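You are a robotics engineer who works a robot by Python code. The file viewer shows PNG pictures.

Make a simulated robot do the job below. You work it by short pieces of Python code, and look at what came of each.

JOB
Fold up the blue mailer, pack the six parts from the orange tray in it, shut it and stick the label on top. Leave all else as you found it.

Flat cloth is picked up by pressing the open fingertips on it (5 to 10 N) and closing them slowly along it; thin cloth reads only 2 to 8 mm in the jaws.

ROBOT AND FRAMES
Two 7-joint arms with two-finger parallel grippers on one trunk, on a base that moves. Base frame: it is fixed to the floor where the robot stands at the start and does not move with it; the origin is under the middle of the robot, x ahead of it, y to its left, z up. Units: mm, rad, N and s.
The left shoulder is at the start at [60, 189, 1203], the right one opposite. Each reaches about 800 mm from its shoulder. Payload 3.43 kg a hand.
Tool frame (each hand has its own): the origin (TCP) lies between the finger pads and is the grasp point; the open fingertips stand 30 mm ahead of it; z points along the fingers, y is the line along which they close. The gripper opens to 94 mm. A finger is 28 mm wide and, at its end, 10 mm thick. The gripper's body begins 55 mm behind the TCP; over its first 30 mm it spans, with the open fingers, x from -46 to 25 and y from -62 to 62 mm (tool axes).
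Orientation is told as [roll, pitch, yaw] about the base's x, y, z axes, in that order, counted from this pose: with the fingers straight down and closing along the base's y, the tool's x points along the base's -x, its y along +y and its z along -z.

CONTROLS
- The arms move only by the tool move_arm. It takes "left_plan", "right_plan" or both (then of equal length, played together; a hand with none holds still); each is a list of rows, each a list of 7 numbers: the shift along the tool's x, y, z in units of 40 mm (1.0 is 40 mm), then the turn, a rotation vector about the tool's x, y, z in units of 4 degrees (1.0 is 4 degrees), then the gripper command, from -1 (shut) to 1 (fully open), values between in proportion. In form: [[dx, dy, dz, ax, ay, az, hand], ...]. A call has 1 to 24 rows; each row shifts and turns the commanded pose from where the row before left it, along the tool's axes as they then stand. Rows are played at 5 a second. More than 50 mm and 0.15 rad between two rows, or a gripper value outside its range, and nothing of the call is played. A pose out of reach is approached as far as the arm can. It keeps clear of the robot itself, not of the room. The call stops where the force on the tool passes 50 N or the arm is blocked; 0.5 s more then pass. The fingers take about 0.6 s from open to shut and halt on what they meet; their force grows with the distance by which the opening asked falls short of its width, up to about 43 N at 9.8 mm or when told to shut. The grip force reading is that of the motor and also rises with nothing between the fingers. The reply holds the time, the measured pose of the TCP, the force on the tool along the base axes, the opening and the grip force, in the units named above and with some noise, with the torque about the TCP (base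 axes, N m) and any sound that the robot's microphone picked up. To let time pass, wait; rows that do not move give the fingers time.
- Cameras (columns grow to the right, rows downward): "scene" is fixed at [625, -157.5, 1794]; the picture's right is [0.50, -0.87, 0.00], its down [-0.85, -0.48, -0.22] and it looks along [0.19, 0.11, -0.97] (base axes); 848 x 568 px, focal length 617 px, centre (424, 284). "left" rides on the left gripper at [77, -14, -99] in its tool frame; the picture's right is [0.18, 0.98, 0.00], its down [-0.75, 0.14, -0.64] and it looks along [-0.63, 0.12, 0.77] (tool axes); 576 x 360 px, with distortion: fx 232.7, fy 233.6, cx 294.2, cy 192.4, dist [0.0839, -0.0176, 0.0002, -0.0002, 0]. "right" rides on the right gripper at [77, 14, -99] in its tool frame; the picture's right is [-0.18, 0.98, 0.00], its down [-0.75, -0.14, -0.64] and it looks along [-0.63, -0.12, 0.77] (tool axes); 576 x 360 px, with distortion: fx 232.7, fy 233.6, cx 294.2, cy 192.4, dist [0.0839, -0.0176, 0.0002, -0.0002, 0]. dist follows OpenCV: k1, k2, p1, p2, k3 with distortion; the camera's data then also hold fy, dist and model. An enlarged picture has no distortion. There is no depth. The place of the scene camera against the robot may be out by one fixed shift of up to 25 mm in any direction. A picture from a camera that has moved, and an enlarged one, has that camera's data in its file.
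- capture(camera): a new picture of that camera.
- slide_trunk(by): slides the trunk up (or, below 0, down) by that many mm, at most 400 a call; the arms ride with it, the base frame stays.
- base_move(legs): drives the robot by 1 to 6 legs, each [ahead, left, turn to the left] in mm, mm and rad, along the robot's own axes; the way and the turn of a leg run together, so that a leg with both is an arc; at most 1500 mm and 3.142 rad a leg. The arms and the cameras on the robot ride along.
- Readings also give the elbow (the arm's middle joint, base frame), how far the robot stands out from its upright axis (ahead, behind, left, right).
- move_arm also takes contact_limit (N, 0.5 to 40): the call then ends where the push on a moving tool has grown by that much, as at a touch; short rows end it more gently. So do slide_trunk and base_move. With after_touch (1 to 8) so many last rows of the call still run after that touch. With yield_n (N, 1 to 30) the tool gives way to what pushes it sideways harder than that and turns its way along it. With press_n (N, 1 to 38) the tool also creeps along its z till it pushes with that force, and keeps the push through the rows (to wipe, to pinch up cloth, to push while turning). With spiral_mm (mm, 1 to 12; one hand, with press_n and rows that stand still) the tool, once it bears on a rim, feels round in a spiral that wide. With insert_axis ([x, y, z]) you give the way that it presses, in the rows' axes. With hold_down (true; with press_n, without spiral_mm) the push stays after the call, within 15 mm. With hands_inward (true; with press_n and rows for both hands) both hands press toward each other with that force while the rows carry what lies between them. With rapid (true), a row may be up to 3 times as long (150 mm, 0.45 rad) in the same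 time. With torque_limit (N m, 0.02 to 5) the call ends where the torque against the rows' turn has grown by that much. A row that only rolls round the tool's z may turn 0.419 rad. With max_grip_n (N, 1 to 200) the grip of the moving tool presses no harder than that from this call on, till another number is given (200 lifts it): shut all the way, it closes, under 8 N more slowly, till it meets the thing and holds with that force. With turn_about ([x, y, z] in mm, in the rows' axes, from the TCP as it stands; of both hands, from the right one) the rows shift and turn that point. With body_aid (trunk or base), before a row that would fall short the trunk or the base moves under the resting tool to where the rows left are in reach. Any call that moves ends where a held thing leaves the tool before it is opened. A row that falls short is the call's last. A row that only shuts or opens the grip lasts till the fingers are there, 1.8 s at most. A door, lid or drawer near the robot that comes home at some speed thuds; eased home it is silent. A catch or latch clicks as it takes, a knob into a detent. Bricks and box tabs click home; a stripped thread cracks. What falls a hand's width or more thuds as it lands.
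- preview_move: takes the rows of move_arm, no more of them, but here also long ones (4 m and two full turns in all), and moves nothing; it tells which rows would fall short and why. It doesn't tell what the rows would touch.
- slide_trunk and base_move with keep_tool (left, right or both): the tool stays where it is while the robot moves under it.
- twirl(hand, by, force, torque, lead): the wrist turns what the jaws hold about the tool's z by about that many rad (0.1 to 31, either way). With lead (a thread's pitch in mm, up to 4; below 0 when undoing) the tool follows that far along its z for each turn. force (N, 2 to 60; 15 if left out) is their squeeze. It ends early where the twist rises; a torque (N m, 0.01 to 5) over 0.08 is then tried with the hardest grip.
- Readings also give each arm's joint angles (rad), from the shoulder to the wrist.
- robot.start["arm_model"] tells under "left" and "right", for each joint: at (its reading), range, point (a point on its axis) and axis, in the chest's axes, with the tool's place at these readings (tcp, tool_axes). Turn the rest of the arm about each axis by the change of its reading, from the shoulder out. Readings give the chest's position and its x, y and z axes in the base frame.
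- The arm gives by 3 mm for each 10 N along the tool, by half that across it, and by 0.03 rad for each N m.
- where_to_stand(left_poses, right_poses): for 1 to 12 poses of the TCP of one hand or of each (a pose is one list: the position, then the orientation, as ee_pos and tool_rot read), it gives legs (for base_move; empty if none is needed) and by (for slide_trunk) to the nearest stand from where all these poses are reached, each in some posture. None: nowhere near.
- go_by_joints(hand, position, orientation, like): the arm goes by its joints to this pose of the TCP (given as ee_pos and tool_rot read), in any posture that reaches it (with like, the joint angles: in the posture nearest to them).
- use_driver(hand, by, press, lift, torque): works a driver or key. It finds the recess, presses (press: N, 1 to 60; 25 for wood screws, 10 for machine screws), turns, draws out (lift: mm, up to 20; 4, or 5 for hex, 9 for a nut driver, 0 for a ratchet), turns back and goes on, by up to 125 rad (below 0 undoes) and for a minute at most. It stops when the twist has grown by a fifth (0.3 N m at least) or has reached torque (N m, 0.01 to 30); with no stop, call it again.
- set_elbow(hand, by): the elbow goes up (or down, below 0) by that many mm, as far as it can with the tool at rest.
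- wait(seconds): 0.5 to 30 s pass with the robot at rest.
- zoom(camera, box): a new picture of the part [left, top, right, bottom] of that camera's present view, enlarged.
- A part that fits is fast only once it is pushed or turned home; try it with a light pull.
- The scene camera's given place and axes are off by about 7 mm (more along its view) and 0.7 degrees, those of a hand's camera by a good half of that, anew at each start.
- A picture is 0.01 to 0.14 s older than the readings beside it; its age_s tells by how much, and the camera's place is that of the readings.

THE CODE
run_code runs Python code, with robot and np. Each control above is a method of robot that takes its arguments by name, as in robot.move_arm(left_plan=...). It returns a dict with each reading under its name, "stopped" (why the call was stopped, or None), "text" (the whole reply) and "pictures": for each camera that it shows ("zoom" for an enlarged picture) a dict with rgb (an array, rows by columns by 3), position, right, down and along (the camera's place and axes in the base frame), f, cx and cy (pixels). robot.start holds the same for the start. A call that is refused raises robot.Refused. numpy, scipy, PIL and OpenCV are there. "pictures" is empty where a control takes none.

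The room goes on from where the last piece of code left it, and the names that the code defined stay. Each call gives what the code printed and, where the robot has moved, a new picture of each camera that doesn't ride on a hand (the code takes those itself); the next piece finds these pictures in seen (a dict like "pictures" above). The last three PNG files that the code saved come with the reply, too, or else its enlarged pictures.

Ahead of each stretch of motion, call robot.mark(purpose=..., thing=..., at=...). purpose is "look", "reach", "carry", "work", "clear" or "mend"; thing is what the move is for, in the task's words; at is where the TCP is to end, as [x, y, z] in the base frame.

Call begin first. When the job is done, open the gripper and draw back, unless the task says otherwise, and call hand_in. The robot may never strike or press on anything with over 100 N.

Request:
begin()

```text
The code runs in /workdir/runs/start0.
time_s: 0.0
left_ee_pos: [453.1, 243.1, 998.7]
left_tool_rot: [-0.001, 0.002, -0.001]
left_force: [-0.1, -0.3, 0.0]
left_ft_torque: [-0.02, -0.03, 0.01]
left_gripper_width: 93.9
left_grasp_force: 0.1
left_joint angles: [0.138, 0.504, 0.384, 1.688, 0.0, 0.565, -0.138]
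left_elbow: [280.6, 221.2, 1413.4]
right_ee_pos: [318.0, -147.1, 1029.7]
right_tool_rot: [0.001, 0.001, -0.001]
right_force: [-0.1, -0.9, 0.8]
right_ft_torque: [0.0, 0.01, 0.04]
right_gripper_width: 94.0
right_grasp_force: 0.0
right_joint angles: [-0.166, -0.021, 0.66, 2.086, 0.0, 0.417, 0.166]
right_elbow: [174.6, -168.0, 1470.9]
trunk travel left (down, up): [-775.0, 215.0]
robot x, y, heading: [2.2, 1.7, -0.002]
stands out: [501.0, 230.0, 306.0, 264.0]
chest position: [0.2, 0.5, 1202.1]
chest axes: [[1.0, 0.0, -0.0014], [0.0, 1.0, -0.0003], [0.0014, 0.0003, 1.0]]
at 0 s; pictures: scene
```

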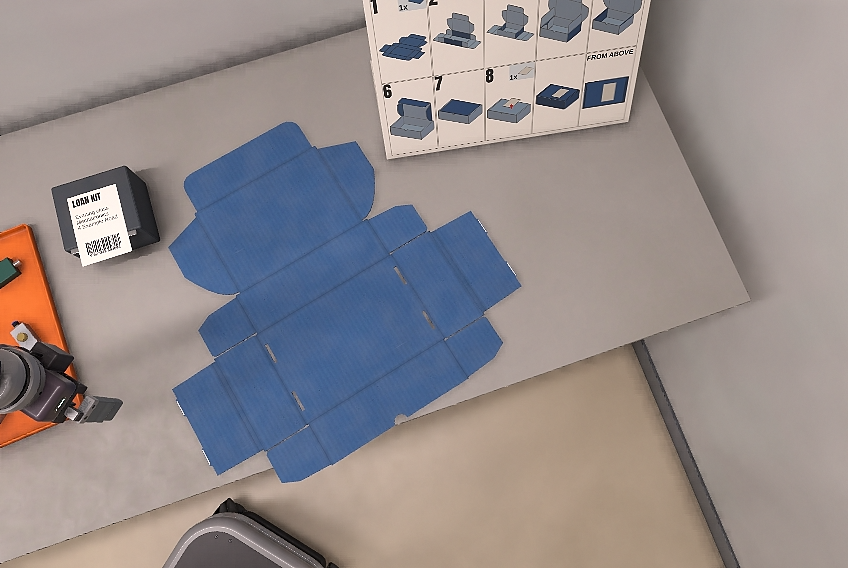

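```python
import numpy as np, cv2, json
from PIL import Image
print(robot.start.keys())
for k,v in robot.start.items():
    if k not in('pictures','text'): print(k,v)
p=robot.start['pictures']['scene']
print({k:v for k,v in p.items() if k!='rgb'})
r=robot.zoom(camera='scene',box=[360,0,660,170])
Image.fromarray(r['pictures']['zoom']['rgb']).save('card.png')
print(r['pictures']['zoom']['rgb'].shape, {k:v for k,v in r['pictures']['zoom'].items() if k!='rgb'})
for c in('left','right'):
    r=robot.capture(camera=c)
    Image.fromarray(r['pictures'][c]['rgb']).save(c+'.png')
    print({k:v for k,v in r['pictures'][c].items() if k!='rgb'})
```

```text
dict_keys(['stopped', 'text', 'time_s', 'left_ee_pos', 'left_tool_rot', 'left_force', 'left_ft_torque', 'left_gripper_width', 'left_grasp_force', 'left_joint angles', 'left_elbow', 'right_ee_pos', 'right_tool_rot', 'right_force', 'right_ft_torque', 'right_gripper_width', 'right_grasp_force', 'right_joint angles', 'right_elbow', 'trunk travel left (down, up)', 'robot x, y, heading', 'stands out', 'chest position', 'chest axes', 'pictures', 'arm_model'])
stopped None
time_s 0.0
left_ee_pos [453.1, 243.1, 998.7]
left_tool_rot [-0.001, 0.002, -0.001]
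left_force [-0.1, -0.3, 0.0]
left_ft_torque [-0.02, -0.03, 0.01]
left_gripper_width 93.9
left_grasp_force 0.1
left_joint angles [0.138, 0.504, 0.384, 1.688, 0.0, 0.565, -0.138]
left_elbow [280.6, 221.2, 1413.4]
right_ee_pos [318.0, -147.1, 1029.7]
right_tool_rot [0.001, 0.001, -0.001]
right_force [-0.1, -0.9, 0.8]
right_ft_torque [0.0, 0.01, 0.04]
right_gripper_width 94.0
right_grasp_force 0.0
right_joint angles [-0.166, -0.021, 0.66, 2.086, 0.0, 0.417, 0.166]
right_elbow [174.6, -168.0, 1470.9]
trunk travel left (down, up) [-775.0, 215.0]
robot x, y, heading [2.2, 1.7, -0.002]
stands out [501.0, 230.0, 306.0, 264.0]
chest position [0.2, 0.5, 1202.1]
chest axes [[1.0, 0.0, -0.0014], [0.0, 1.0, -0.0003], [0.0014, 0.0003, 1.0]]
arm_model {'left': {'at': [0.13771, 0.50405, 0.38362, 1.68738, 0.0, 0.56618, -0.13771], 'range': [[-2.25147, 2.25147], [-0.31416, 2.70526], [-0.45379, 1.65806], [0.03491, 2.56563], [-2.86234, 2.86234], [-2.00713, 0.95993], [-3.00197, 3.00197]], 'point': [[58.5, 188.5, -99.5], [58.3, 188.5, 0.5], [134.1, 199.0, 139.7], [277.6, 218.9, 213.2], [352.7, 229.3, 158.9], [450.7, 242.9, 3.8], [450.8, 242.9, -66.2]], 'axis': [[-0.0014, -0.0003, 1.0], [-0.1373, 0.9905, 0.0001], [-0.1373, 0.9905, 0.0001], [-0.1373, 0.9905, 0.0001], [-0.5328, -0.0739, 0.843], [-0.1373, 0.9905, 0.0001], [-0.0017, -0.0003, 1.0]], 'slides': [False, False, False, False, False, False, False], 'tcp': [451.1, 242.9, -201.2], 'tool_axes': [[-1.0, 0.0, -0.0017], [0.0, 1.0, 0.0003], [0.0017, 0.0003, -1.0]]}, 'right': {'at': [-0.16563, -0.02129, 0.66008, 2.08637, -0.00035, 0.41626, 0.16581], 'range': [[-2.25147, 2.25147], [-0.31416, 2.70526], [-0.45379, 1.65806], [0.03491, 2.56563], [-2.86234, 2.86234], [-2.00713, 0.95993], [-3.00197, 3.00197]], 'point': [[58.5, -189.1, -99.6], [58.3, -189.2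, 0.4], [54.8, -189.8, 159.2], [175.4, -169.6, 266.1], [241.3, -158.6, 201.1], [315.0, -146.3, 33.0], [315.1, -146.3, -37.0]], 'axis': [[0.0014, 0.0003, -1.0], [-0.1649, 0.9863, 0.0], [-0.1649, 0.9863, 0.0], [-0.1649, 0.9863, 0.0], [0.4004, 0.067, -0.9139], [-0.1652, 0.9863, -0.0001], [0.0017, 0.0002, -1.0]], 'slides': [False, False, False, False, False, False, False], 'tcp': [315.3, -146.2, -172.0], 'tool_axes': [[-1.0, -0.0001, -0.0017], [-0.0001, 1.0, 0.0002], [0.0017, 0.0002, -1.0]]}}
{'position': array([ 625. , -157.5, 1794. ]), 'right': array([ 0.4957, -0.8685,  0.    ]), 'down': array([-0.8466, -0.4832, -0.2233]), 'along': array([ 0.1939,  0.1107, -0.9748]), 'f': 617.0, 'cx': 424.0, 'cy': 284.0, 'age_s': 0.036}
(568, 848, 3) {'position': array([ 625. , -157.5, 1794. ]), 'right': array([ 0.4957, -0.8685,  0.    ]), 'down': array([-0.8466, -0.4832, -0.2233]), 'along': array([ 0.1939,  0.1107, -0.9748]), 'f': 1744.1, 'cx': 180.9, 'cy': 802.8, 'age_s': 0.036}
{'position': array([ 376.4,  230. , 1100.6]), 'right': array([-1.833e-01,  9.830e-01, -4.000e-04]), 'down': array([0.7551, 0.141 , 0.6403]), 'along': array([ 0.6295,  0.1171, -0.7681]), 'f': 232.7, 'cx': 294.2, 'cy': 192.4, 'fy': 233.6, 'dist': array([ 0.0839, -0.0176,  0.0002, -0.0002,  0.    ]), 'model': 'radial', 'age_s': 0.051}
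{'position': array([ 241.7, -130.7, 1129.3]), 'right': array([ 1.837e-01,  9.830e-01, -1.000e-04]), 'down': array([ 0.7539, -0.1409,  0.6417]), 'along': array([ 0.6308, -0.1179, -0.767 ]), 'f': 232.7, 'cx': 294.2, 'cy': 192.4, 'fy': 233.6, 'dist': array([ 0.0839, -0.0176,  0.0002, -0.0002,  0.    ]), 'model': 'radial', 'age_s': 0.05}
at 0 s; pictures: card.png, left.png, right.png
```

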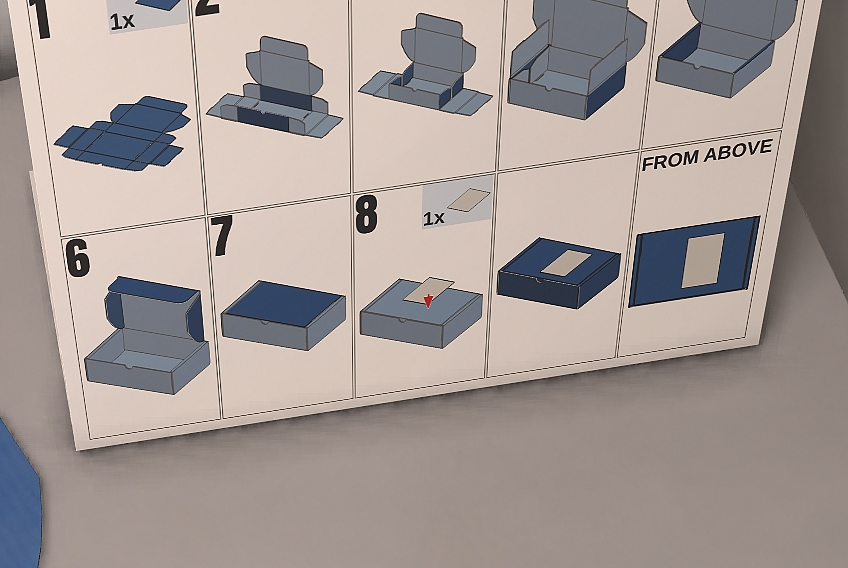

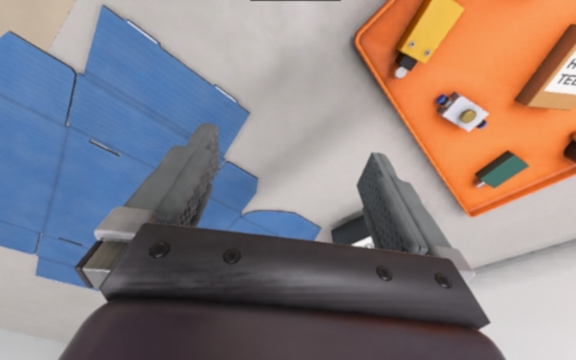

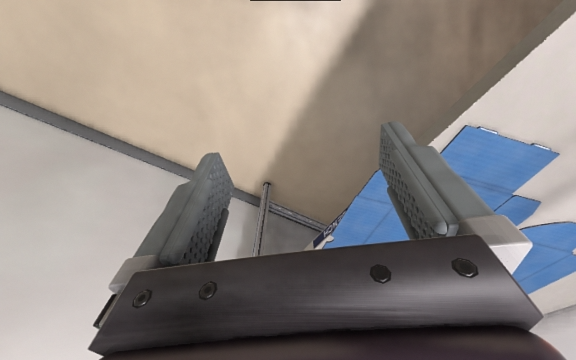

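```python
Z={}
def zoom(cam,box,name):
    r=robot.zoom(camera=cam,box=box); p=r['pictures']['zoom']; Z[name]=p
    Image.fromarray(p['rgb']).save(name+'.png'); return p
zoom('scene',[370,0,510,94],'c1')
zoom('scene',[500,0,650,100],'c2')
zoom('scene',[370,60,520,160],'c3')
```

```text
at 0 s; pictures: c1.png, c2.png, c3.png
```

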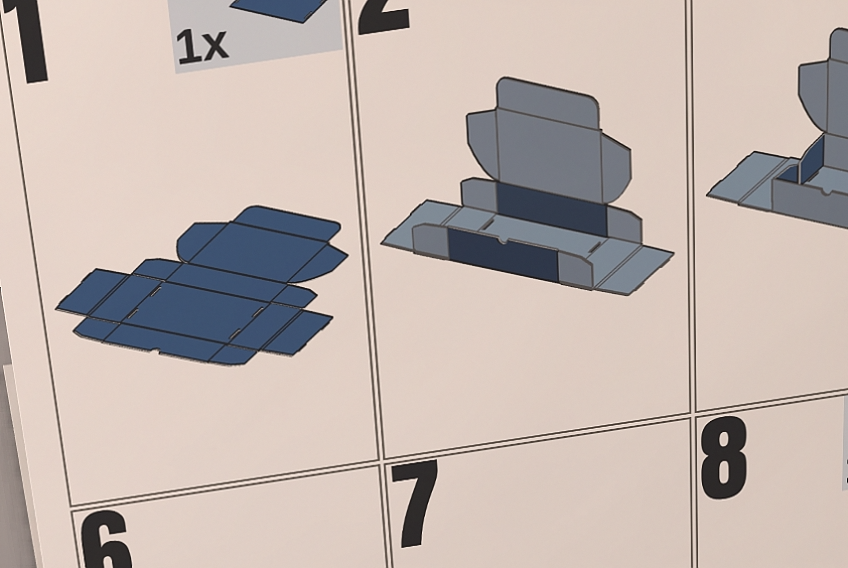

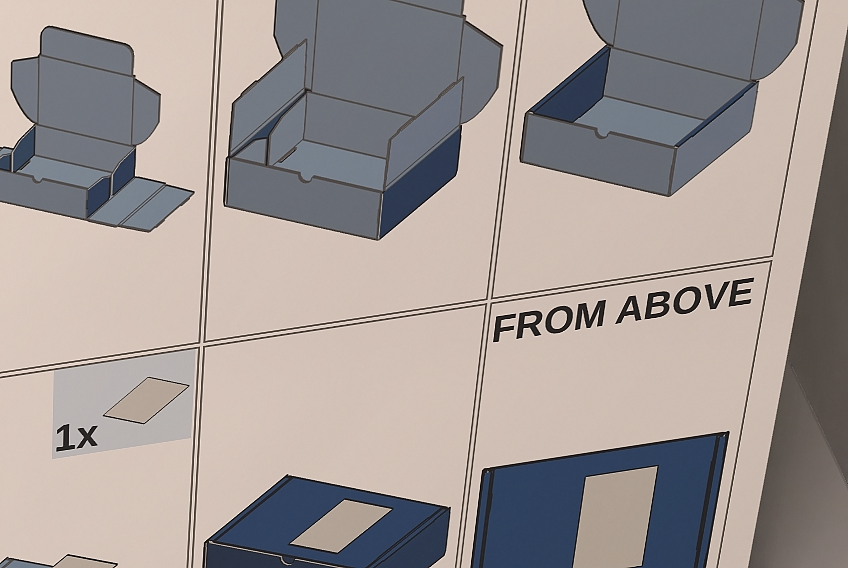

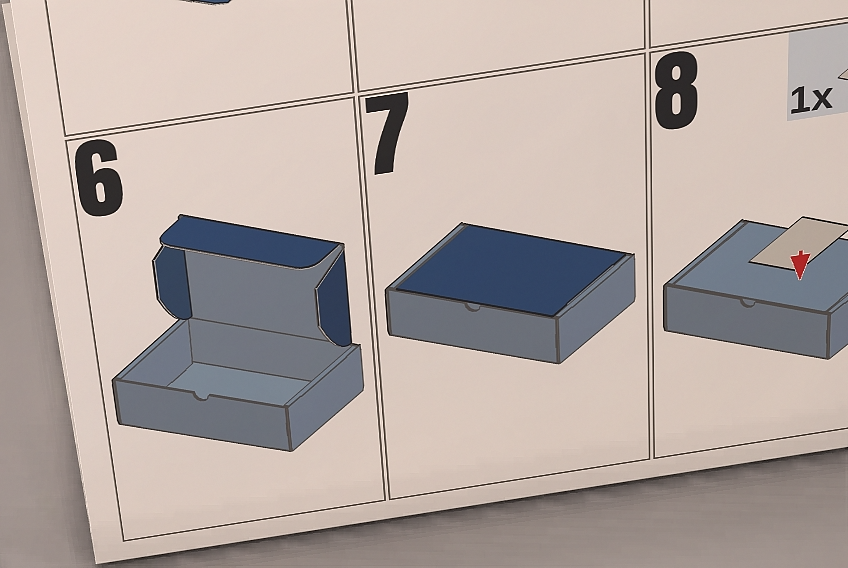

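```python
zoom('scene',[150,300,440,494],'b1')
zoom('scene',[320,180,560,400],'b2')
zoom('scene',[150,110,440,304],'b3')
```

```text
at 0 s; pictures: b1.png, b2.png, b3.png
```

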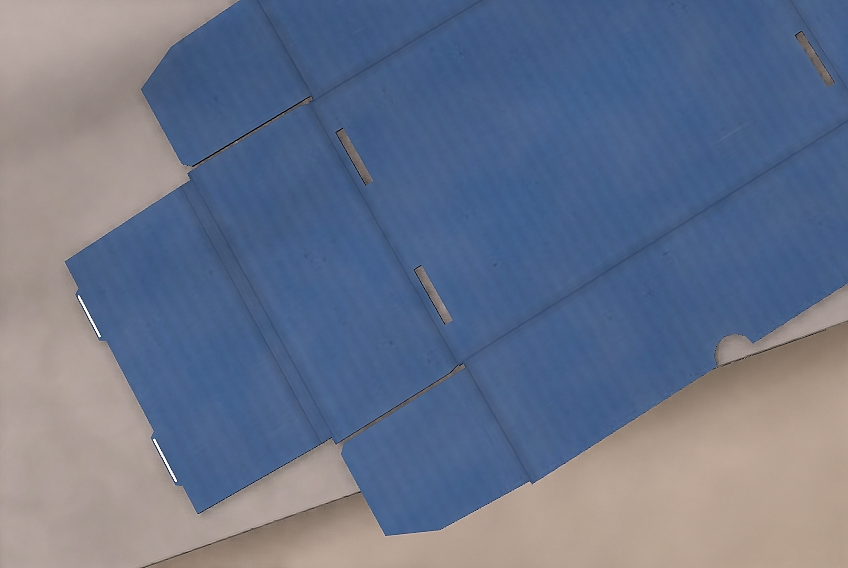

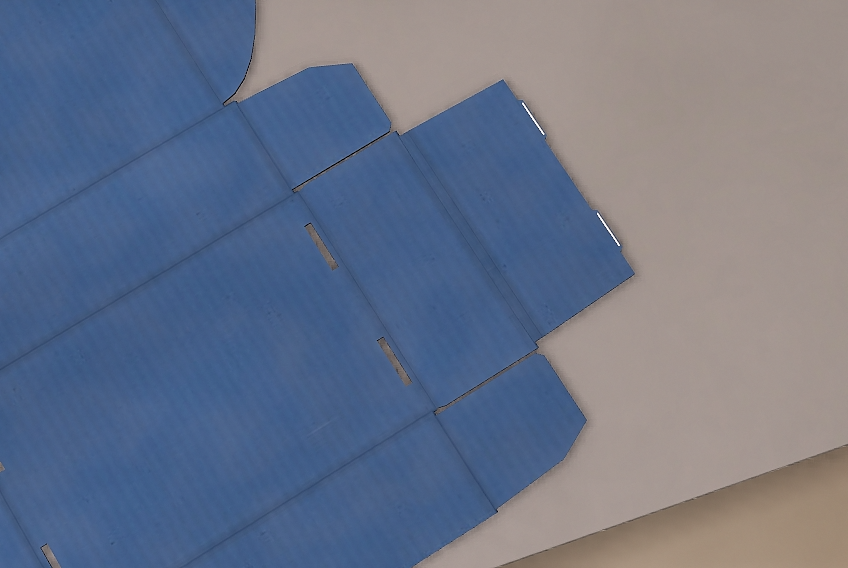

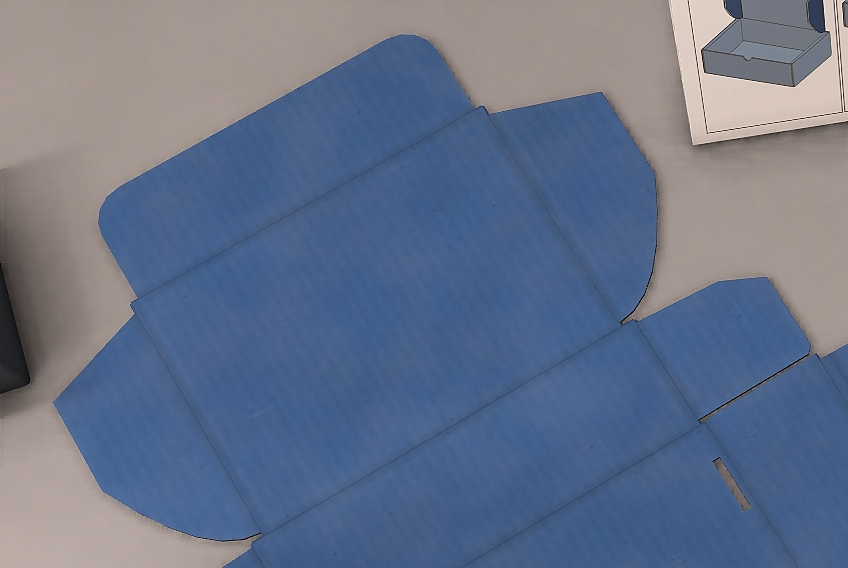

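```python
zoom('scene',[20,155,200,275],'l1')
zoom('scene',[0,210,300,460],'t1')
zoom('left',[340,0,576,230],'t2')
```

```text
at 0 s; pictures: l1.png, t1.png, t2.png
```

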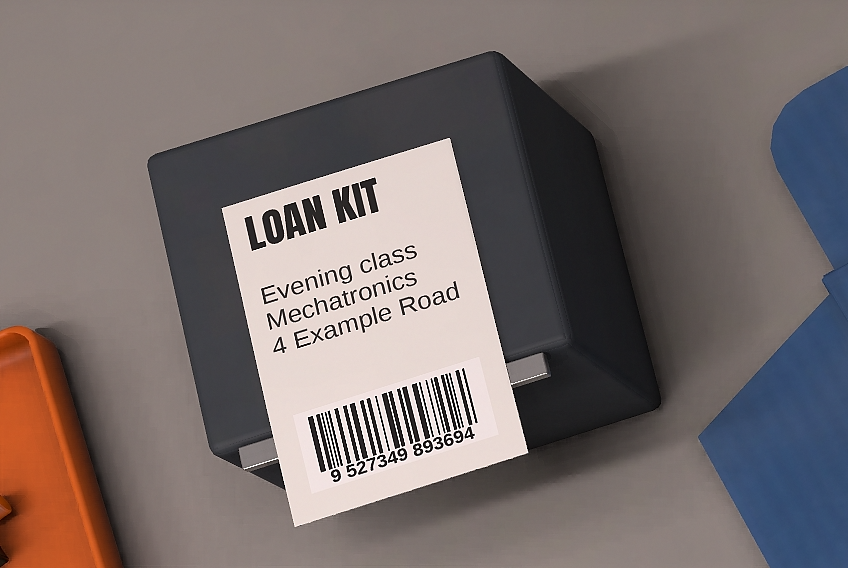

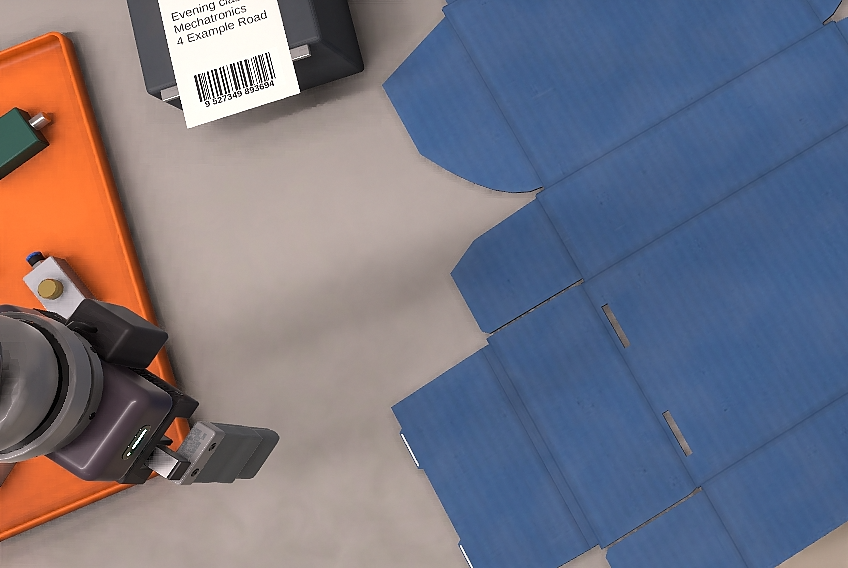

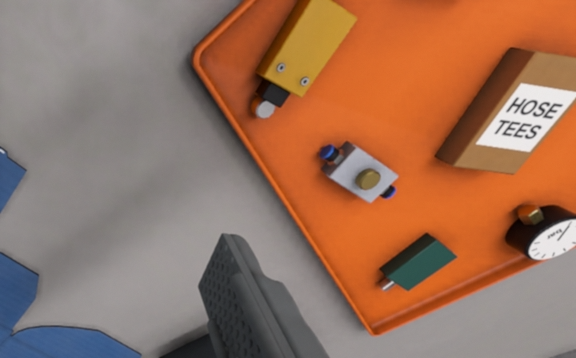

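```python
def ray(p,u,v):
    if 'dist' in p and p.get('dist') is not None and np.any(np.array(p['dist'])!=0):
        K=np.array([[p['f'],0,p['cx']],[0,p['fy'],p['cy']],[0,0,1]])
        x,y=cv2.undistortPoints(np.array([[[u,v]]],float),K,np.array(p['dist'],float))[0,0]
    else:
        x=(u-p['cx'])/p['f']; y=(v-p['cy'])/p.get('fy',p['f'])
    d=np.array(p['along'])+x*np.array(p['right'])+y*np.array(p['down'])
    return np.array(p['position'],float),d/np.linalg.norm(d)
def onz(p,u,v,z):
    o,d=ray(p,u,v); return o+d*(z-o[2])/d[2]
def tri(*obs):
    A=np.zeros((3,3));b=np.zeros(3);R=[]
    for p,u,v in obs:
        o,d=ray(p,u,v);M=np.eye(3)-np.outer(d,d);A+=M;b+=M@o;R.append((o,M))
    X=np.linalg.solve(A,b)
    return X.round(1),[round(float(np.linalg.norm(M@(X-o))),1) for o,M in R]
def proj(p,X):
    X=np.atleast_2d(np.array(X,float))-np.array(p['position'])
    c=np.stack([X@p['right'],X@p['down'],X@p['along']],1)
    if 'dist' in p and p.get('dist') is not None and np.any(np.array(p['dist'])!=0):
        K=np.array([[p['f'],0,p['cx']],[0,p['fy'],p['cy']],[0,0,1]])
        return cv2.projectPoints(c,np.zeros(3),np.zeros(3),K,np.array(p['dist'],float))[0][:,0]
    return np.stack([p['cx']+p['f']*c[:,0]/c[:,2],p['cy']+p.get('fy',p['f'])*c[:,1]/c[:,2]],1)
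np.set_printoptions(suppress=True,precision=3,linewidth=160)
a=zoom('left',[0,0,270,170],'lz'); print({k:v for k,v in a.items() if k!='rgb'},a['rgb'].shape)
b=zoom('right',[400,100,576,260],'rz'); print({k:v for k,v in b.items() if k!='rgb'})
for n in('lz','rz'):
    Image.fromarray(Z[n]['rgb']).resize((1152,720),Image.LANCZOS).save(n+'2.png')
```

```text
{'position': array([ 376.4,  230. , 1100.6]), 'right': array([-0.183,  0.983, -0.   ]), 'down': array([0.755, 0.141, 0.64 ]), 'along': array([ 0.629,  0.117, -0.768]), 'f': 513.4, 'cx': 613.3, 'cy': 403.9, 'age_s': 0.051} (358, 576, 3)
{'position': array([ 241.7, -130.7, 1129.3]), 'right': array([ 0.184,  0.983, -0.   ]), 'down': array([ 0.754, -0.141,  0.642]), 'along': array([ 0.631, -0.118, -0.767]), 'f': 536.1, 'cx': -102.1, 'cy': 206.5, 'age_s': 0.05}
at 0 s; pictures: rz.png, lz2.png, rz2.png
```

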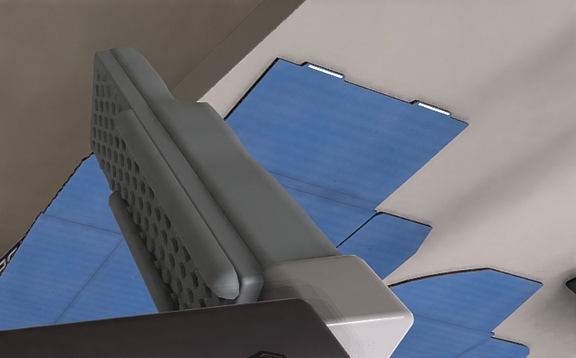

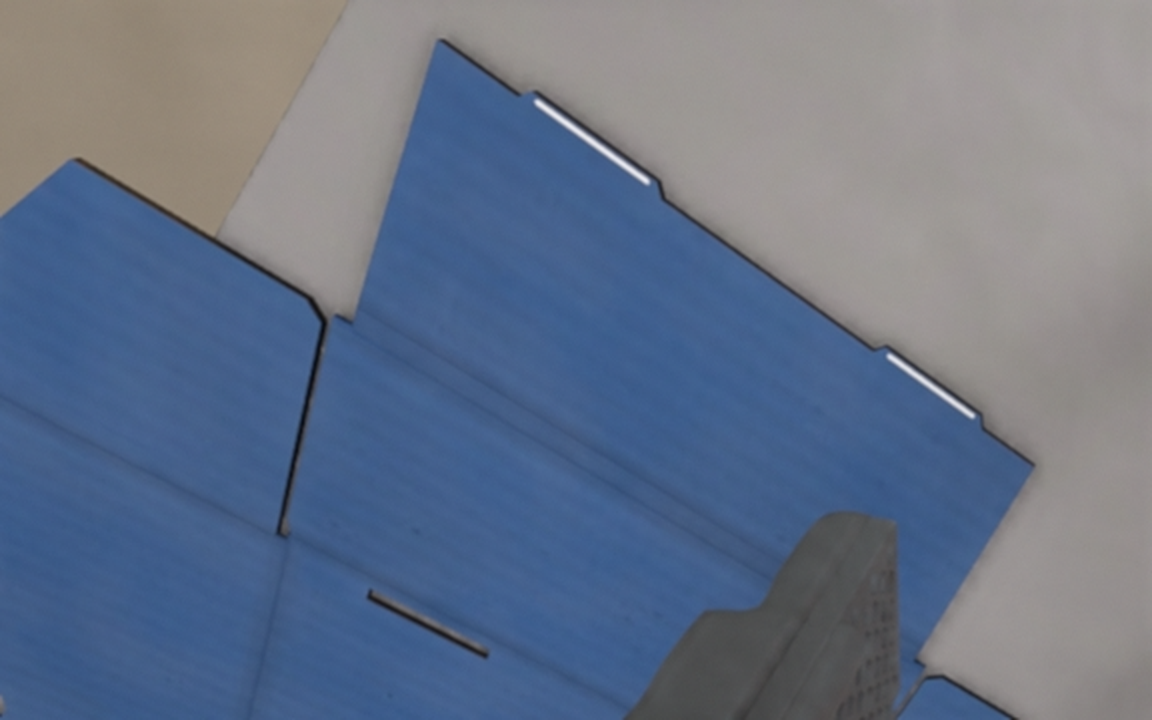

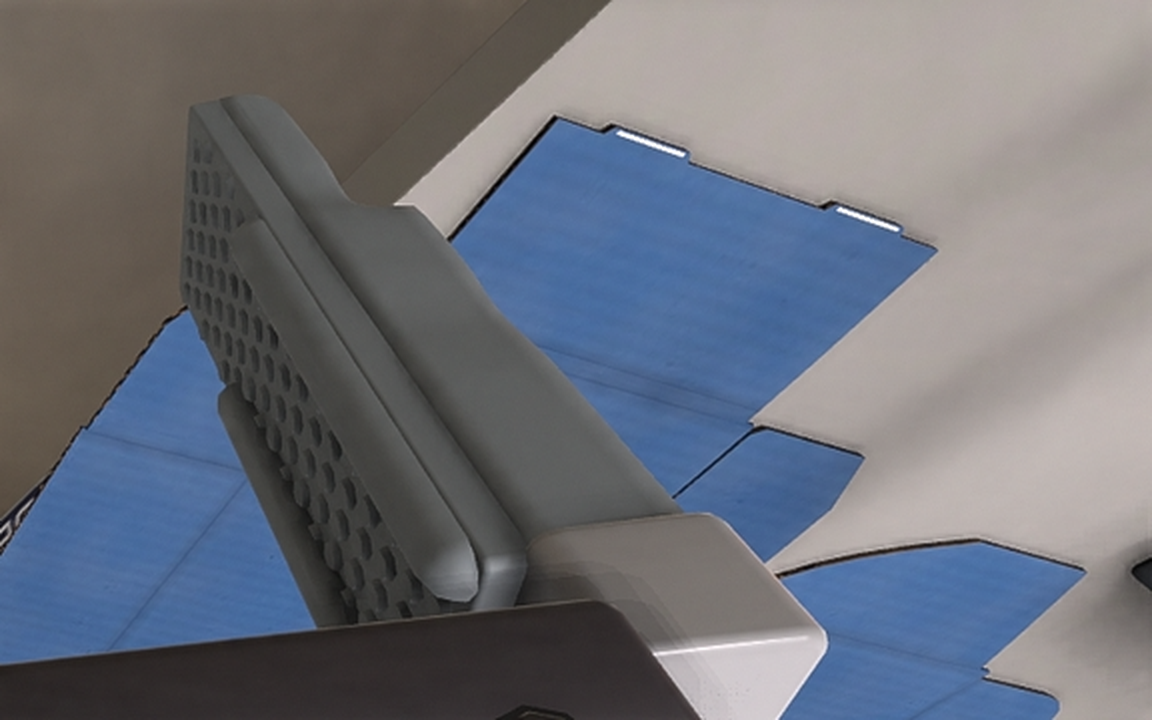

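```python
def s2(u,v): return (u+.5)/2-.5,(v+.5)*358/720-.5
L=Z['lz'];R=Z['rz'];B1=Z['b1']
pts={'B':((198,513),(440,41),(557,119)),'A':((66,262),(1033,465),(936,250)),'C':((189,173),(917,662),(751,424))}
for k,(s,l,r) in pts.items():
    o=[(B1,*s),(L,*s2(*l)),(R,*s2(*r))]
    print(k,tri(*o),'SL',tri(o[0],o[1]),'SR',tri(o[0],o[2]),'LR',tri(o[1],o[2]))
print(tri((B1,386,535),(L,*s2(74,160))),tri((B1,463,364),(L,*s2(286,537))))
print(tri((Z['b3'],54,403),(R,*s2(1083,571))))
```

```text
B (array([415.8,  69.7, 832.9]), [7.3, 4.9, 5.3]) SL (array([415.3,  73.5, 841.3]), [4.4, 4.4]) SR (array([412.7,  67.9, 835.3]), [5.7, 5.7]) LR (array([420.5,  67.5, 826.6]), [1.1, 1.1])
A (array([484.3, 199.1, 835. ]), [6.0, 2.5, 5.2]) SL (array([482.1, 199.9, 846.5]), [0.1, 0.1]) SR (array([483.3, 200.1, 833. ]), [5.4, 5.4]) LR (array([488.7, 198.2, 829.2]), [0.7, 0.7])
C (array([553.2, 169.1, 833.8]), [5.7, 1.4, 5.0]) SL (array([550.6, 170.8, 841.2]), [1.6, 1.6]) SR (array([553.4, 170.6, 831.7]), [5.2, 5.2]) LR (array([557. , 167. , 829.3]), [0.3, 0.3])
(array([452.8, -14.1, 837.2]), [4.6, 4.6]) (array([541.8,  -3. , 836.1]), [2.9, 2.9])
(array([666.4, 337.3, 830.6]), [5.3, 5.3])
at 0 s; pictures: none, as the robot has not moved
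```

```python
def rect(p,x0,x1,y0,y1,z,s=2,T=None):
    # up = +x, left = +y
    xs=np.arange(x1,x0,-1/s); ys=np.arange(y1,y0,-1/s)
    X,Y=np.meshgrid(xs,ys,indexing='ij')
    P=np.stack([X.ravel(),Y.ravel(),np.full(X.size,z)],1)
    if T is not None: P=T(P)
    uv=proj(p,P).reshape(len(xs),len(ys),2).astype(np.float32)
    return cv2.remap(p['rgb'],uv[...,0],uv[...,1],cv2.INTER_CUBIC)
def grid(im,x0,x1,y0,y1,s,step=50):
    im=im.copy()
    for x in np.arange(np.ceil(x0/step)*step,x1,step):
        r=int((x1-x)*s); cv2.line(im,(0,r),(12,r),(255,255,0),1); cv2.putText(im,str(int(x)),(14,r+4),0,.4,(255,255,0),1)
        for y in np.arange(np.ceil(y0/step)*step,y1,step):
            cv2.drawMarker(im,(int((y1-y)*s),r),(255,255,0),0,5,1)
    for y in np.arange(np.ceil(y0/step)*step,y1,step):
        c=int((y1-y)*s); cv2.putText(im,str(int(y)),(c-12,12),0,.4,(255,255,0),1)
    return im
S0=robot.start['pictures']['scene']
im=rect(S0,380,1100,-550,650,830,1.1); Image.fromarray(grid(im,380,1100,-550,650,1.1)).save('map.png')
P={'baseFL':(B1,463,364),'baseBL':(B1,312,98),'baseFR':(Z['b2'],435,411),'baseBR':(Z['b2'],297,191),
'wallL_F':(B1,336,444),'wallL_B':(B1,189,173),'innL_F':(B1,198,513),'innL_B':(B1,66,262),'frontL':(B1,532,483),'frontR':(Z['b2'],497,512),
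'earFL_a':(B1,386,535),'earFL_b':(B1,342,453),'earFL_c':(B1,441,529),'backL':(Z['b3'],252,543),'backR':(Z['b3'],635,321),'lidL':(Z['b3'],132,303),'lidR':(Z['b3'],483,107),
'lidL0':(Z['b3'],260,534),'lidR0':(Z['b3'],620,323),'wingL_a':(Z['b3'],54,403),'wingL_b':(Z['b3'],103,492),'wingL_c':(Z['b3'],135,315),'tuck1':(Z['b3'],124,184),'tuck2':(Z['b3'],389,38),'tuck3':(Z['b3'],99,230),
'slotL1a':(B1,339,129),'slotL1b':(B1,369,183),'slotL2a':(B1,418,267),'slotL2b':(B1,449,322),'sp1':(B1,329,438),'sp2':(B1,318,444),'tab':(B1,77,294),'tab2':(B1,100,339),'notch':(B1,733,335),'notch1':(B1,716,365),'notch2':(B1,753,343),
'innR_F':(Z['b2'],634,274),'innR_B':(Z['b2'],503,80),'edge1':(B1,143,567),'edge2':(Z['b2'],847,445),'edge3':(Z['b2'],497,567),'earBL_a':(B1,141,90),'earBL_b':(B1,170,47),'earBL_c':(B1,182,163)}
W={k:onz(*v,830) for k,v in P.items()}
c=(W['baseFL']+W['baseFR']+W['baseBL']+W['baseBR'])/4
e=(W['baseFL']-W['baseFR']+W['baseBL']-W['baseBR']);e/=np.linalg.norm(e); f=np.array([e[1],-e[0],0])
print(c,np.degrees(np.arctan2(f[1],f[0])))
for k,w in W.items(): print(k,w[:2].round(1),round((w-c)@f,1),round((w-c)@e,1))
```

```text
[686.149  10.275 830.   ] 61.63443429600258
baseFL [538.9  -3.7] -82.3 122.9
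baseBL [617.  141.1] 82.3 123.0
baseFR [ 755.3 -119.7] -81.6 -122.6
baseBR [833.4  23.4] 81.6 -123.3
wallL_F [472.3  31.8] -82.7 198.4
wallL_B [550.7 176. ] 81.5 197.9
innL_F [408.6  74.5] -75.3 274.7
innL_B [479.6 206. ] 74.1 274.8
frontL [505.9 -66.2] -152.9 122.2
frontR [ 720.6 -181.8] -152.7 -121.6
earFL_a [447.3 -14.9] -135.6 198.2
earFL_b [470.1  26.6] -88.3 197.9
earFL_c [463.7 -37.7] -147.9 173.0
backL [651.7 202.9] 153.2 121.8
backR [864.7  86.8] 152.1 -120.7
lidL [733.5 338.1] 311.0 114.1
lidR [932.6 229.7] 310.2 -112.6
lidL0 [658.1 201.9] 155.3 115.7
lidR0 [859.5  93.5] 155.6 -113.0
wingL_a [663.5 342.5] 281.6 177.8
wingL_b [635.1 289.9] 221.8 177.8
wingL_c [728.4 332.6] 303.7 116.0
tuck1 [790.5 382.8] 377.4 85.2
tuck2 [942.4 300.4] 377.0 -87.7
tuck3 [760.3 379.2] 359.9 110.0
slotL1a [610.1 119.4] 59.9 118.7
slotL1b [593.8  89.8] 26.1 119.0
slotL2a [569.4  43.4] -26.3 118.5
slotL2b [553.5  14. ] -59.7 118.6
sp1 [473.   36.5] -78.2 200.0
sp2 [467.7  39.8] -77.8 206.3
tab [468.8 191.5] 56.2 277.4
tab2 [455.7 167.8] 29.1 277.6
notch [ 621.4 -118.5] -144.0 -4.2
notch1 [ 603.8 -118.5] -152.4 11.3
notch2 [ 623.1 -129.6] -153.1 -10.9
innR_F [ 891.  -185.1] -74.6 -273.1
innR_B [962.  -53.5] 74.9 -273.0
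edge1 [372.9  84. ] -83.9 310.7
edge2 [ 860.9 -346.5] -230.9 -323.3
edge3 [ 692.2 -197.5] -180.0 -104.0
earBL_a [574.9 223.5] 134.8 199.2
earBL_b [602.2 223.2] 147.5 175.0
earBL_c [553.3 182.2] 88.2 198.6
at 0 s; pictures: map.png
```

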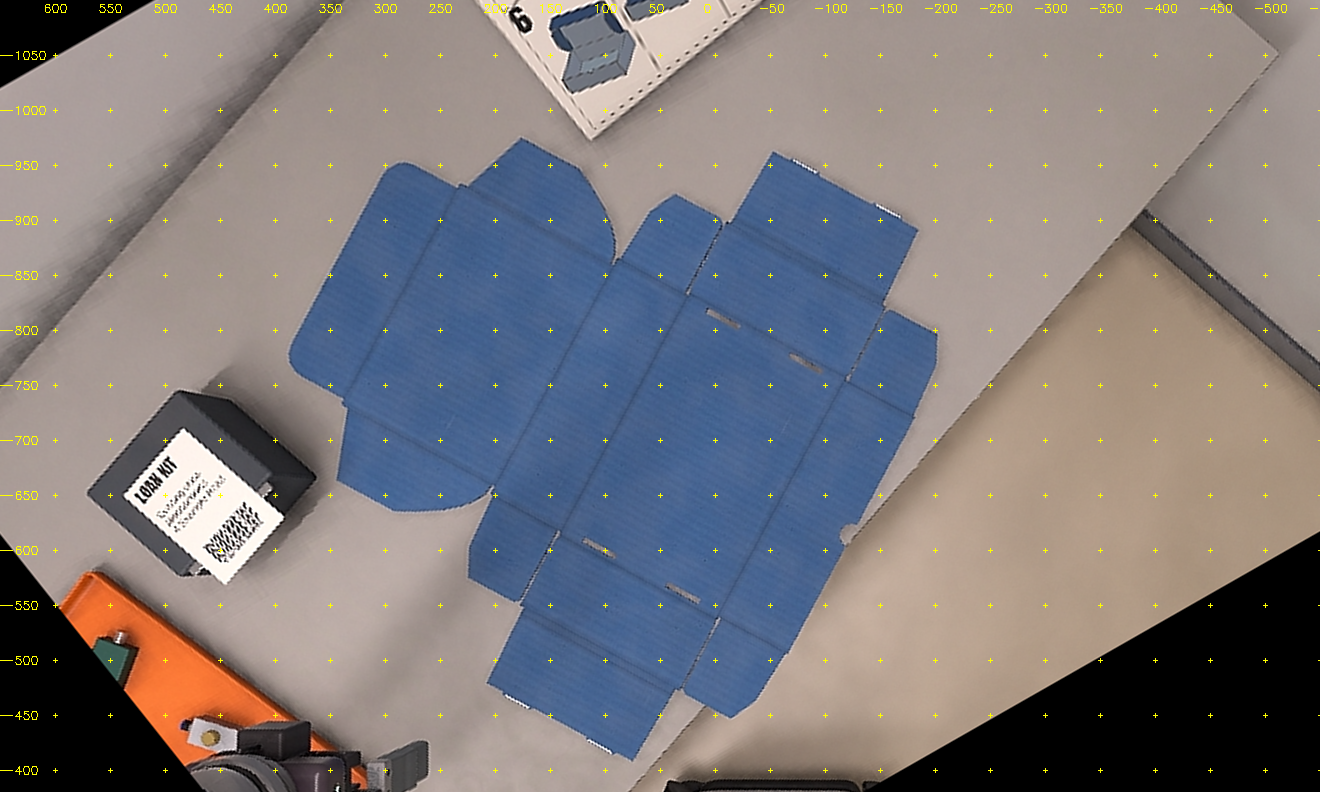

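```python
from scipy.spatial.transform import Rotation as Rot
from scipy.optimize import least_squares
AM=robot.start['arm_model']
def fk(side,q,all=False):
    m=AM[side]; R=np.eye(3); t=np.zeros(3); pts=[]
    for i in range(7):
        p=np.array(m['point'][i]); ax=np.array(m['axis'][i]); ax=ax/np.linalg.norm(ax)
        pts.append(R@p+t)
        Ri=cv2.Rodrigues(ax*(q[i]-m['at'][i]))[0]
        t=t+R@(p-Ri@p); R=R@Ri
    tcp=R@np.array(m['tcp'])+t; A=R@np.array(m['tool_axes']).T
    return (tcp,A,np.array(pts)) if all else (tcp,A)
def ik(side,p,A,q0=None,tries=1):
    m=AM[side]; lo,hi=np.array(m['range']).T
    best=None; rng=np.random.default_rng(0)
    for k in range(tries):
        qs=np.array(m['at'] if q0 is None else q0,float) if k==0 else rng.uniform(lo,hi)
        qs=np.clip(qs,lo+.03,hi-.03)
        def res(q):
            t,B=fk(side,q); return np.r_[t-p,200*cv2.Rodrigues(B@A.T)[0].ravel(),.3*(q-qs)]
        s=least_squares(res,qs,bounds=(lo+.02,hi-.02),max_nfev=60)
        e=np.linalg.norm(s.fun[:6])
        if best is None or e<best[1]: best=(s.x,e)
        if e<.5: break
    return best
for s in('left','right'):
    P_=np.array(AM[s]['point']); print(np.linalg.norm(np.diff(P_,axis=0),axis=1))
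R0=np.array([[-1,0,0],[0,1,0],[0,0,-1.]])
def rpy2R(rpy): return Rot.from_euler('xyz',rpy).as_matrix()@R0
def R2rpy(A): return Rot.from_matrix(A@R0.T).as_euler('xyz')
CL=robot.capture(camera='left')['pictures']['left']; CR=robot.capture(camera='right')['pictures']['right']
# table frame
OFF=np.array([4.8,-1.5,0])
e1=W['edge1']+OFF;e2=W['edge2']+OFF
tv=(e1-e2);tv/=np.linalg.norm(tv); tu=np.array([tv[1],-tv[0],0]); cc=c+OFF
TO=cc-tu*((cc-e1)@tu); TO[2]=0
TR=np.stack([tu,tv,[0,0,1]],1)
def toT(X): return (np.array(X)-TO)@TR
def frT(X): return np.array(X)@TR.T+TO
print(TO,np.degrees(np.arctan2(tu[1],tu[0])),toT(cc),toT([2,2,0]))
print('leg',toT(onz(CR,266,185,0)))
print('wall',toT(onz(S0,722,567,0)),toT(onz(S0,634,345,0)))
print('table corner',toT(onz(S0,750,300,828)), 'back',toT(onz(S0,0,134,828)))
print('card',toT(onz(S0,387,159,828)),toT(onz(S0,628,122,828)))
print('stand foot',toT(onz(Z['l1'],660,405,828)),toT(onz(Z['l1'],595,135,828)))
for n,uv in dict(trayNR=(355,38),trayFR=(470,215),yellow=(430,28),valve=(463,112),green=(502,170),tees=(560,75),gauge=(574,150)).items(): print(n,toT(onz(CL,*uv,848)))
print('base',toT(onz(S0,230,497,250)),toT(onz(S0,230,497,100)))
zoom('scene',[0,310,140,440],'g1')
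zoom('scene',[530,40,650,130],'c4')
```

```text
[100.    158.848 162.452  93.256 183.97   70.   ]
[100.    158.84  162.419  93.214 183.958  70.   ]
[ 590.432 -105.152    0.   ] 48.57805704306017 [151.931  -0.    830.   ] [-308.957  512.132    0.   ]
leg [  55.046 -604.881    0.   ]
wall [-629.166 -701.163    0.   ] [   1.72  -713.964    0.   ]
table corner [  -0.075 -616.141  828.   ] back [673.836 465.75  828.   ]
card [ 417.546 -142.919  828.   ] [ 349.066 -553.778  828.   ]
stand foot [400.932 252.14  828.   ] [505.802 250.701 828.   ]
trayNR [168.357 405.044 848.   ]
trayFR [468.936 429.978 848.   ]
yellow [202.826 457.909 848.   ]
valve [298.657 462.018 848.   ]
green [406.661 479.308 848.   ]
tees [316.679 538.289 848.   ]
gauge [423.657 544.841 848.   ]
base [-24.453 429.963 250.   ] [-25.237 477.616 100.   ]
at 0 s; pictures: g1.png, c4.png
```

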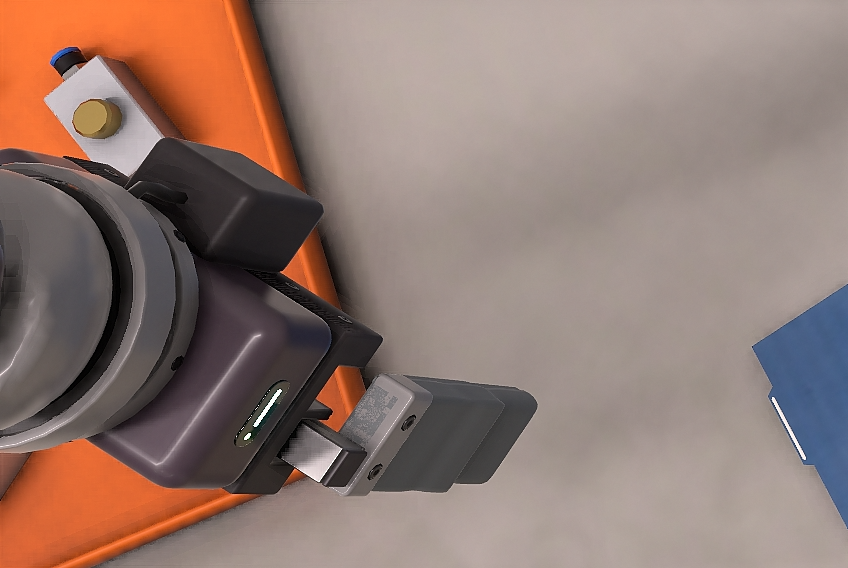

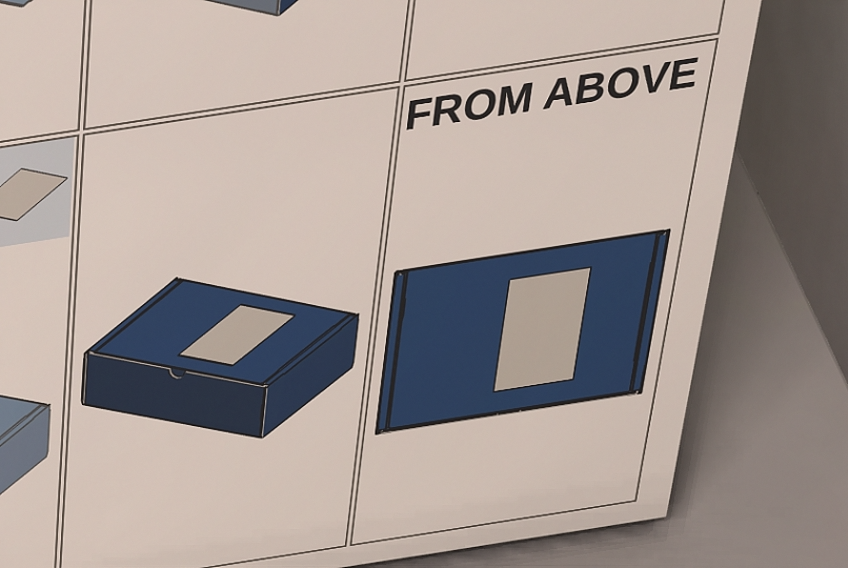

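```python
def boxpts(x,y,z): return np.array([[a,b,c_] for a in x for b in y for c_ in z],float)
ED=[(0,1),(0,2),(0,4),(1,3),(1,5),(2,3),(2,6),(3,7),(4,5),(4,6),(5,7),(6,7)]
def drawbox(im,p,P8,col):
    uv=proj(p,P8)
    for i,j in ED: cv2.line(im,tuple(np.round(uv[i]).astype(int)),tuple(np.round(uv[j]).astype(int)),col,1,cv2.LINE_AA)
g=Z['g1']; im=g['rgb'].copy()
tp=np.array(robot.start['left_ee_pos']); A=rpy2R(robot.start['left_tool_rot'])
o=np.array([-4,1,0])
for bx,col in[(((-14,14),(-57,-47),(-40,30)),(255,0,0)),(((-46,25),(-62,62),(-85,-55)),(0,255,0)),(((-80,-45),(-22,22),(-140,-95)),(0,255,255))]:
    drawbox(im,g,boxpts(*bx)@A.T+tp+o,col)
for z in(-135,-150):
    th=np.linspace(0,2*np.pi,60); uv=proj(g,np.stack([50*np.cos(th),50*np.sin(th),0*th+z],1)@A.T+tp+o)
    cv2.polylines(im,[uv.astype(np.int32)],False,(255,255,0),1)
Image.fromarray(im).save('ov.png')
zoom('right',[90,130,260,300],'f1');zoom('right',[360,105,540,290],'f2')
```

```text
at 0 s; pictures: ov.png, f1.png, f2.png
```

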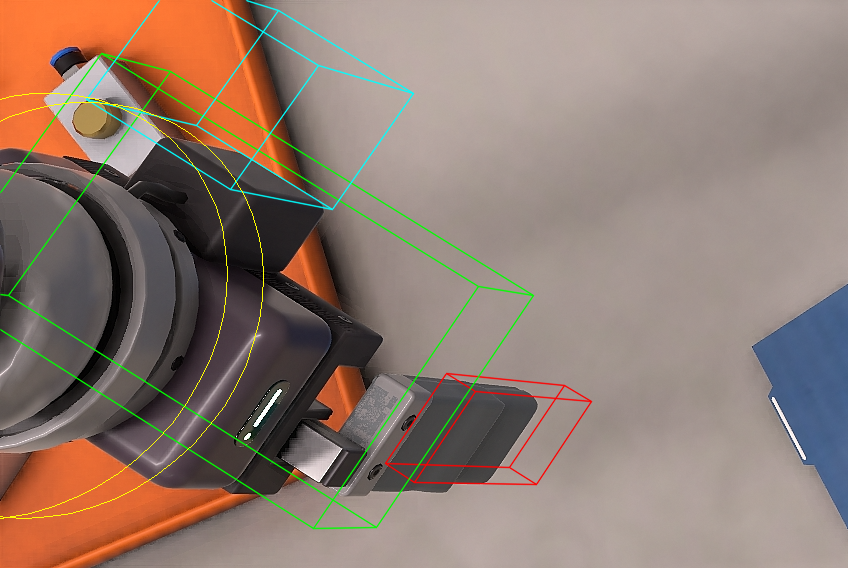

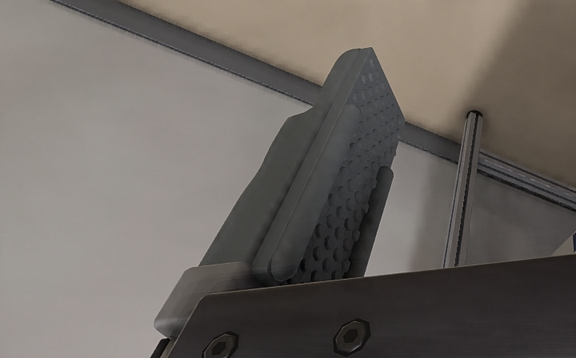

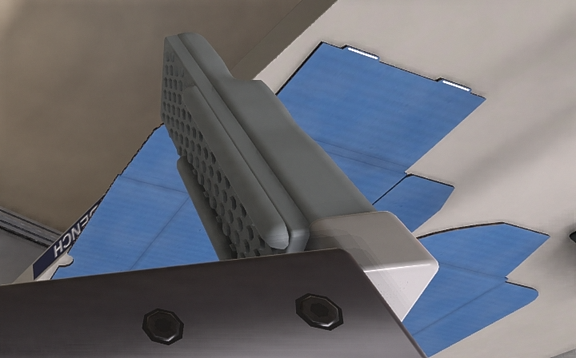

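```python
tp=np.array(robot.start['right_ee_pos']); A=rpy2R(robot.start['right_tool_rot'])
def ontool(p,u,v,ax,val):
    o,d=ray(p,u,v); o=(o-tp)@A; d=d@A; return (o+d*(val-o[ax])/d[ax]).round(1)
for uv in[(166,38),(182,33),(200,35),(215,48),(233,80),(260,80),(303,125),(380,210),(400,213),(437,265),(365,272),(308,250),(304,212),(190,88),(288,245)]: print(uv,ontool(Z['f2'],*uv,0,14))
print([ontool(Z['f2'],*uv,1,47) for uv in[(166,38),(161,120),(178,160)]])
print([ontool(Z['f1'],*uv,1,-47) for uv in[(371,48),(404,120)]])
for uv in[(371,48),(350,50),(333,66),(313,107),(290,117),(265,165),(212,262),(186,268),(155,322)]: print(uv,ontool(Z['f1'],*uv,0,14))
```

```text
(166, 38) [14.  53.3 23. ]
(182, 33) [14.  58.  24.3]
(200, 35) [14.  61.9 21.4]
(215, 48) [14.  62.9 12.9]
(233, 80) [14.  61.2 -3.5]
(260, 80) [14.  66.5 -5.2]
(303, 125) [ 14.   67.  -23.5]
(380, 210) [ 14.   67.1 -47.4]
(400, 213) [ 14.   69.4 -48.4]
(437, 265) [ 14.   68.  -58.4]
(365, 272) [ 14.   58.6 -58.3]
(308, 250) [ 14.   53.3 -53.5]
(304, 212) [ 14.   56.4 -45.9]
(190, 88) [14.  51.3 -4. ]
(288, 245) [ 14.   51.1 -52.1]
[array([24.6, 47. ,  2.2]), array([ 1.1, 47. ,  2.6]), array([ -0.3,  47. , -12.6])]
[array([  7.9, -47. ,  35. ]), array([-21.2, -47. ,  35.4])]
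(371, 48) [ 14.  -41.4  23.1]
(350, 50) [ 14.  -47.9  24. ]
(333, 66) [ 14.  -50.6  16.4]
(313, 107) [ 14.  -49.6  -2.4]
(290, 117) [ 14.  -54.6  -5.2]
(265, 165) [ 14.  -53.6 -22. ]
(212, 262) [ 14.  -52.6 -46.9]
(186, 268) [ 14.  -57.3 -47.5]
(155, 322) [ 14.  -56.8 -57.7]
at 0 s; pictures: none, as the robot has not moved
```

```python
zoom('right',[180,140,260,210],'rf1');zoom('right',[360,110,440,190],'rf2')
zoom('left',[170,112,250,190],'lf1');zoom('left',[340,140,420,210],'lf2')
def up(n,s=1.5): 
    a=Z[n]['rgb']; return cv2.resize(a,None,fx=s,fy=s,interpolation=cv2.INTER_CUBIC)
def gam(a,g=.7): return (255*(a/255.)**g).astype(np.uint8)
print([Z[n]['rgb'].shape for n in('rf1','rf2','lf1','lf2')])
Image.fromarray(gam(np.hstack([Z['rf1']['rgb'][:358],Z['rf2']['rgb'][:358]]))).save('a.png')
Image.fromarray(gam(np.hstack([Z['lf1']['rgb'][:358],Z['lf2']['rgb'][:358]]))).save('b.png')
for n,s in(('rf1',-1),('rf2',1),('lf1',-1),('lf2',1)):
    side='right' if n[0]=='r' else 'left'
    tp=np.array(robot.start[side+'_ee_pos']); A=rpy2R(robot.start[side+'_tool_rot'])
    print(n,proj(Z[n],np.array([[14,47*s,30],[-14,47*s,30]])@A.T+tp))
```

```text
[(358, 576, 3), (358, 576, 3), (358, 576, 3), (358, 576, 3)]
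rf1 [[247.107  43.126]
 [329.757 222.131]]
rf2 [[143.212  50.714]
 [140.916 234.354]]
lf1 [[317.808  36.038]
 [322.208 222.726]]
lf2 [[239.673  34.556]
 [160.792 212.858]]
at 0 s; pictures: lf2.png, a.png, b.png
```

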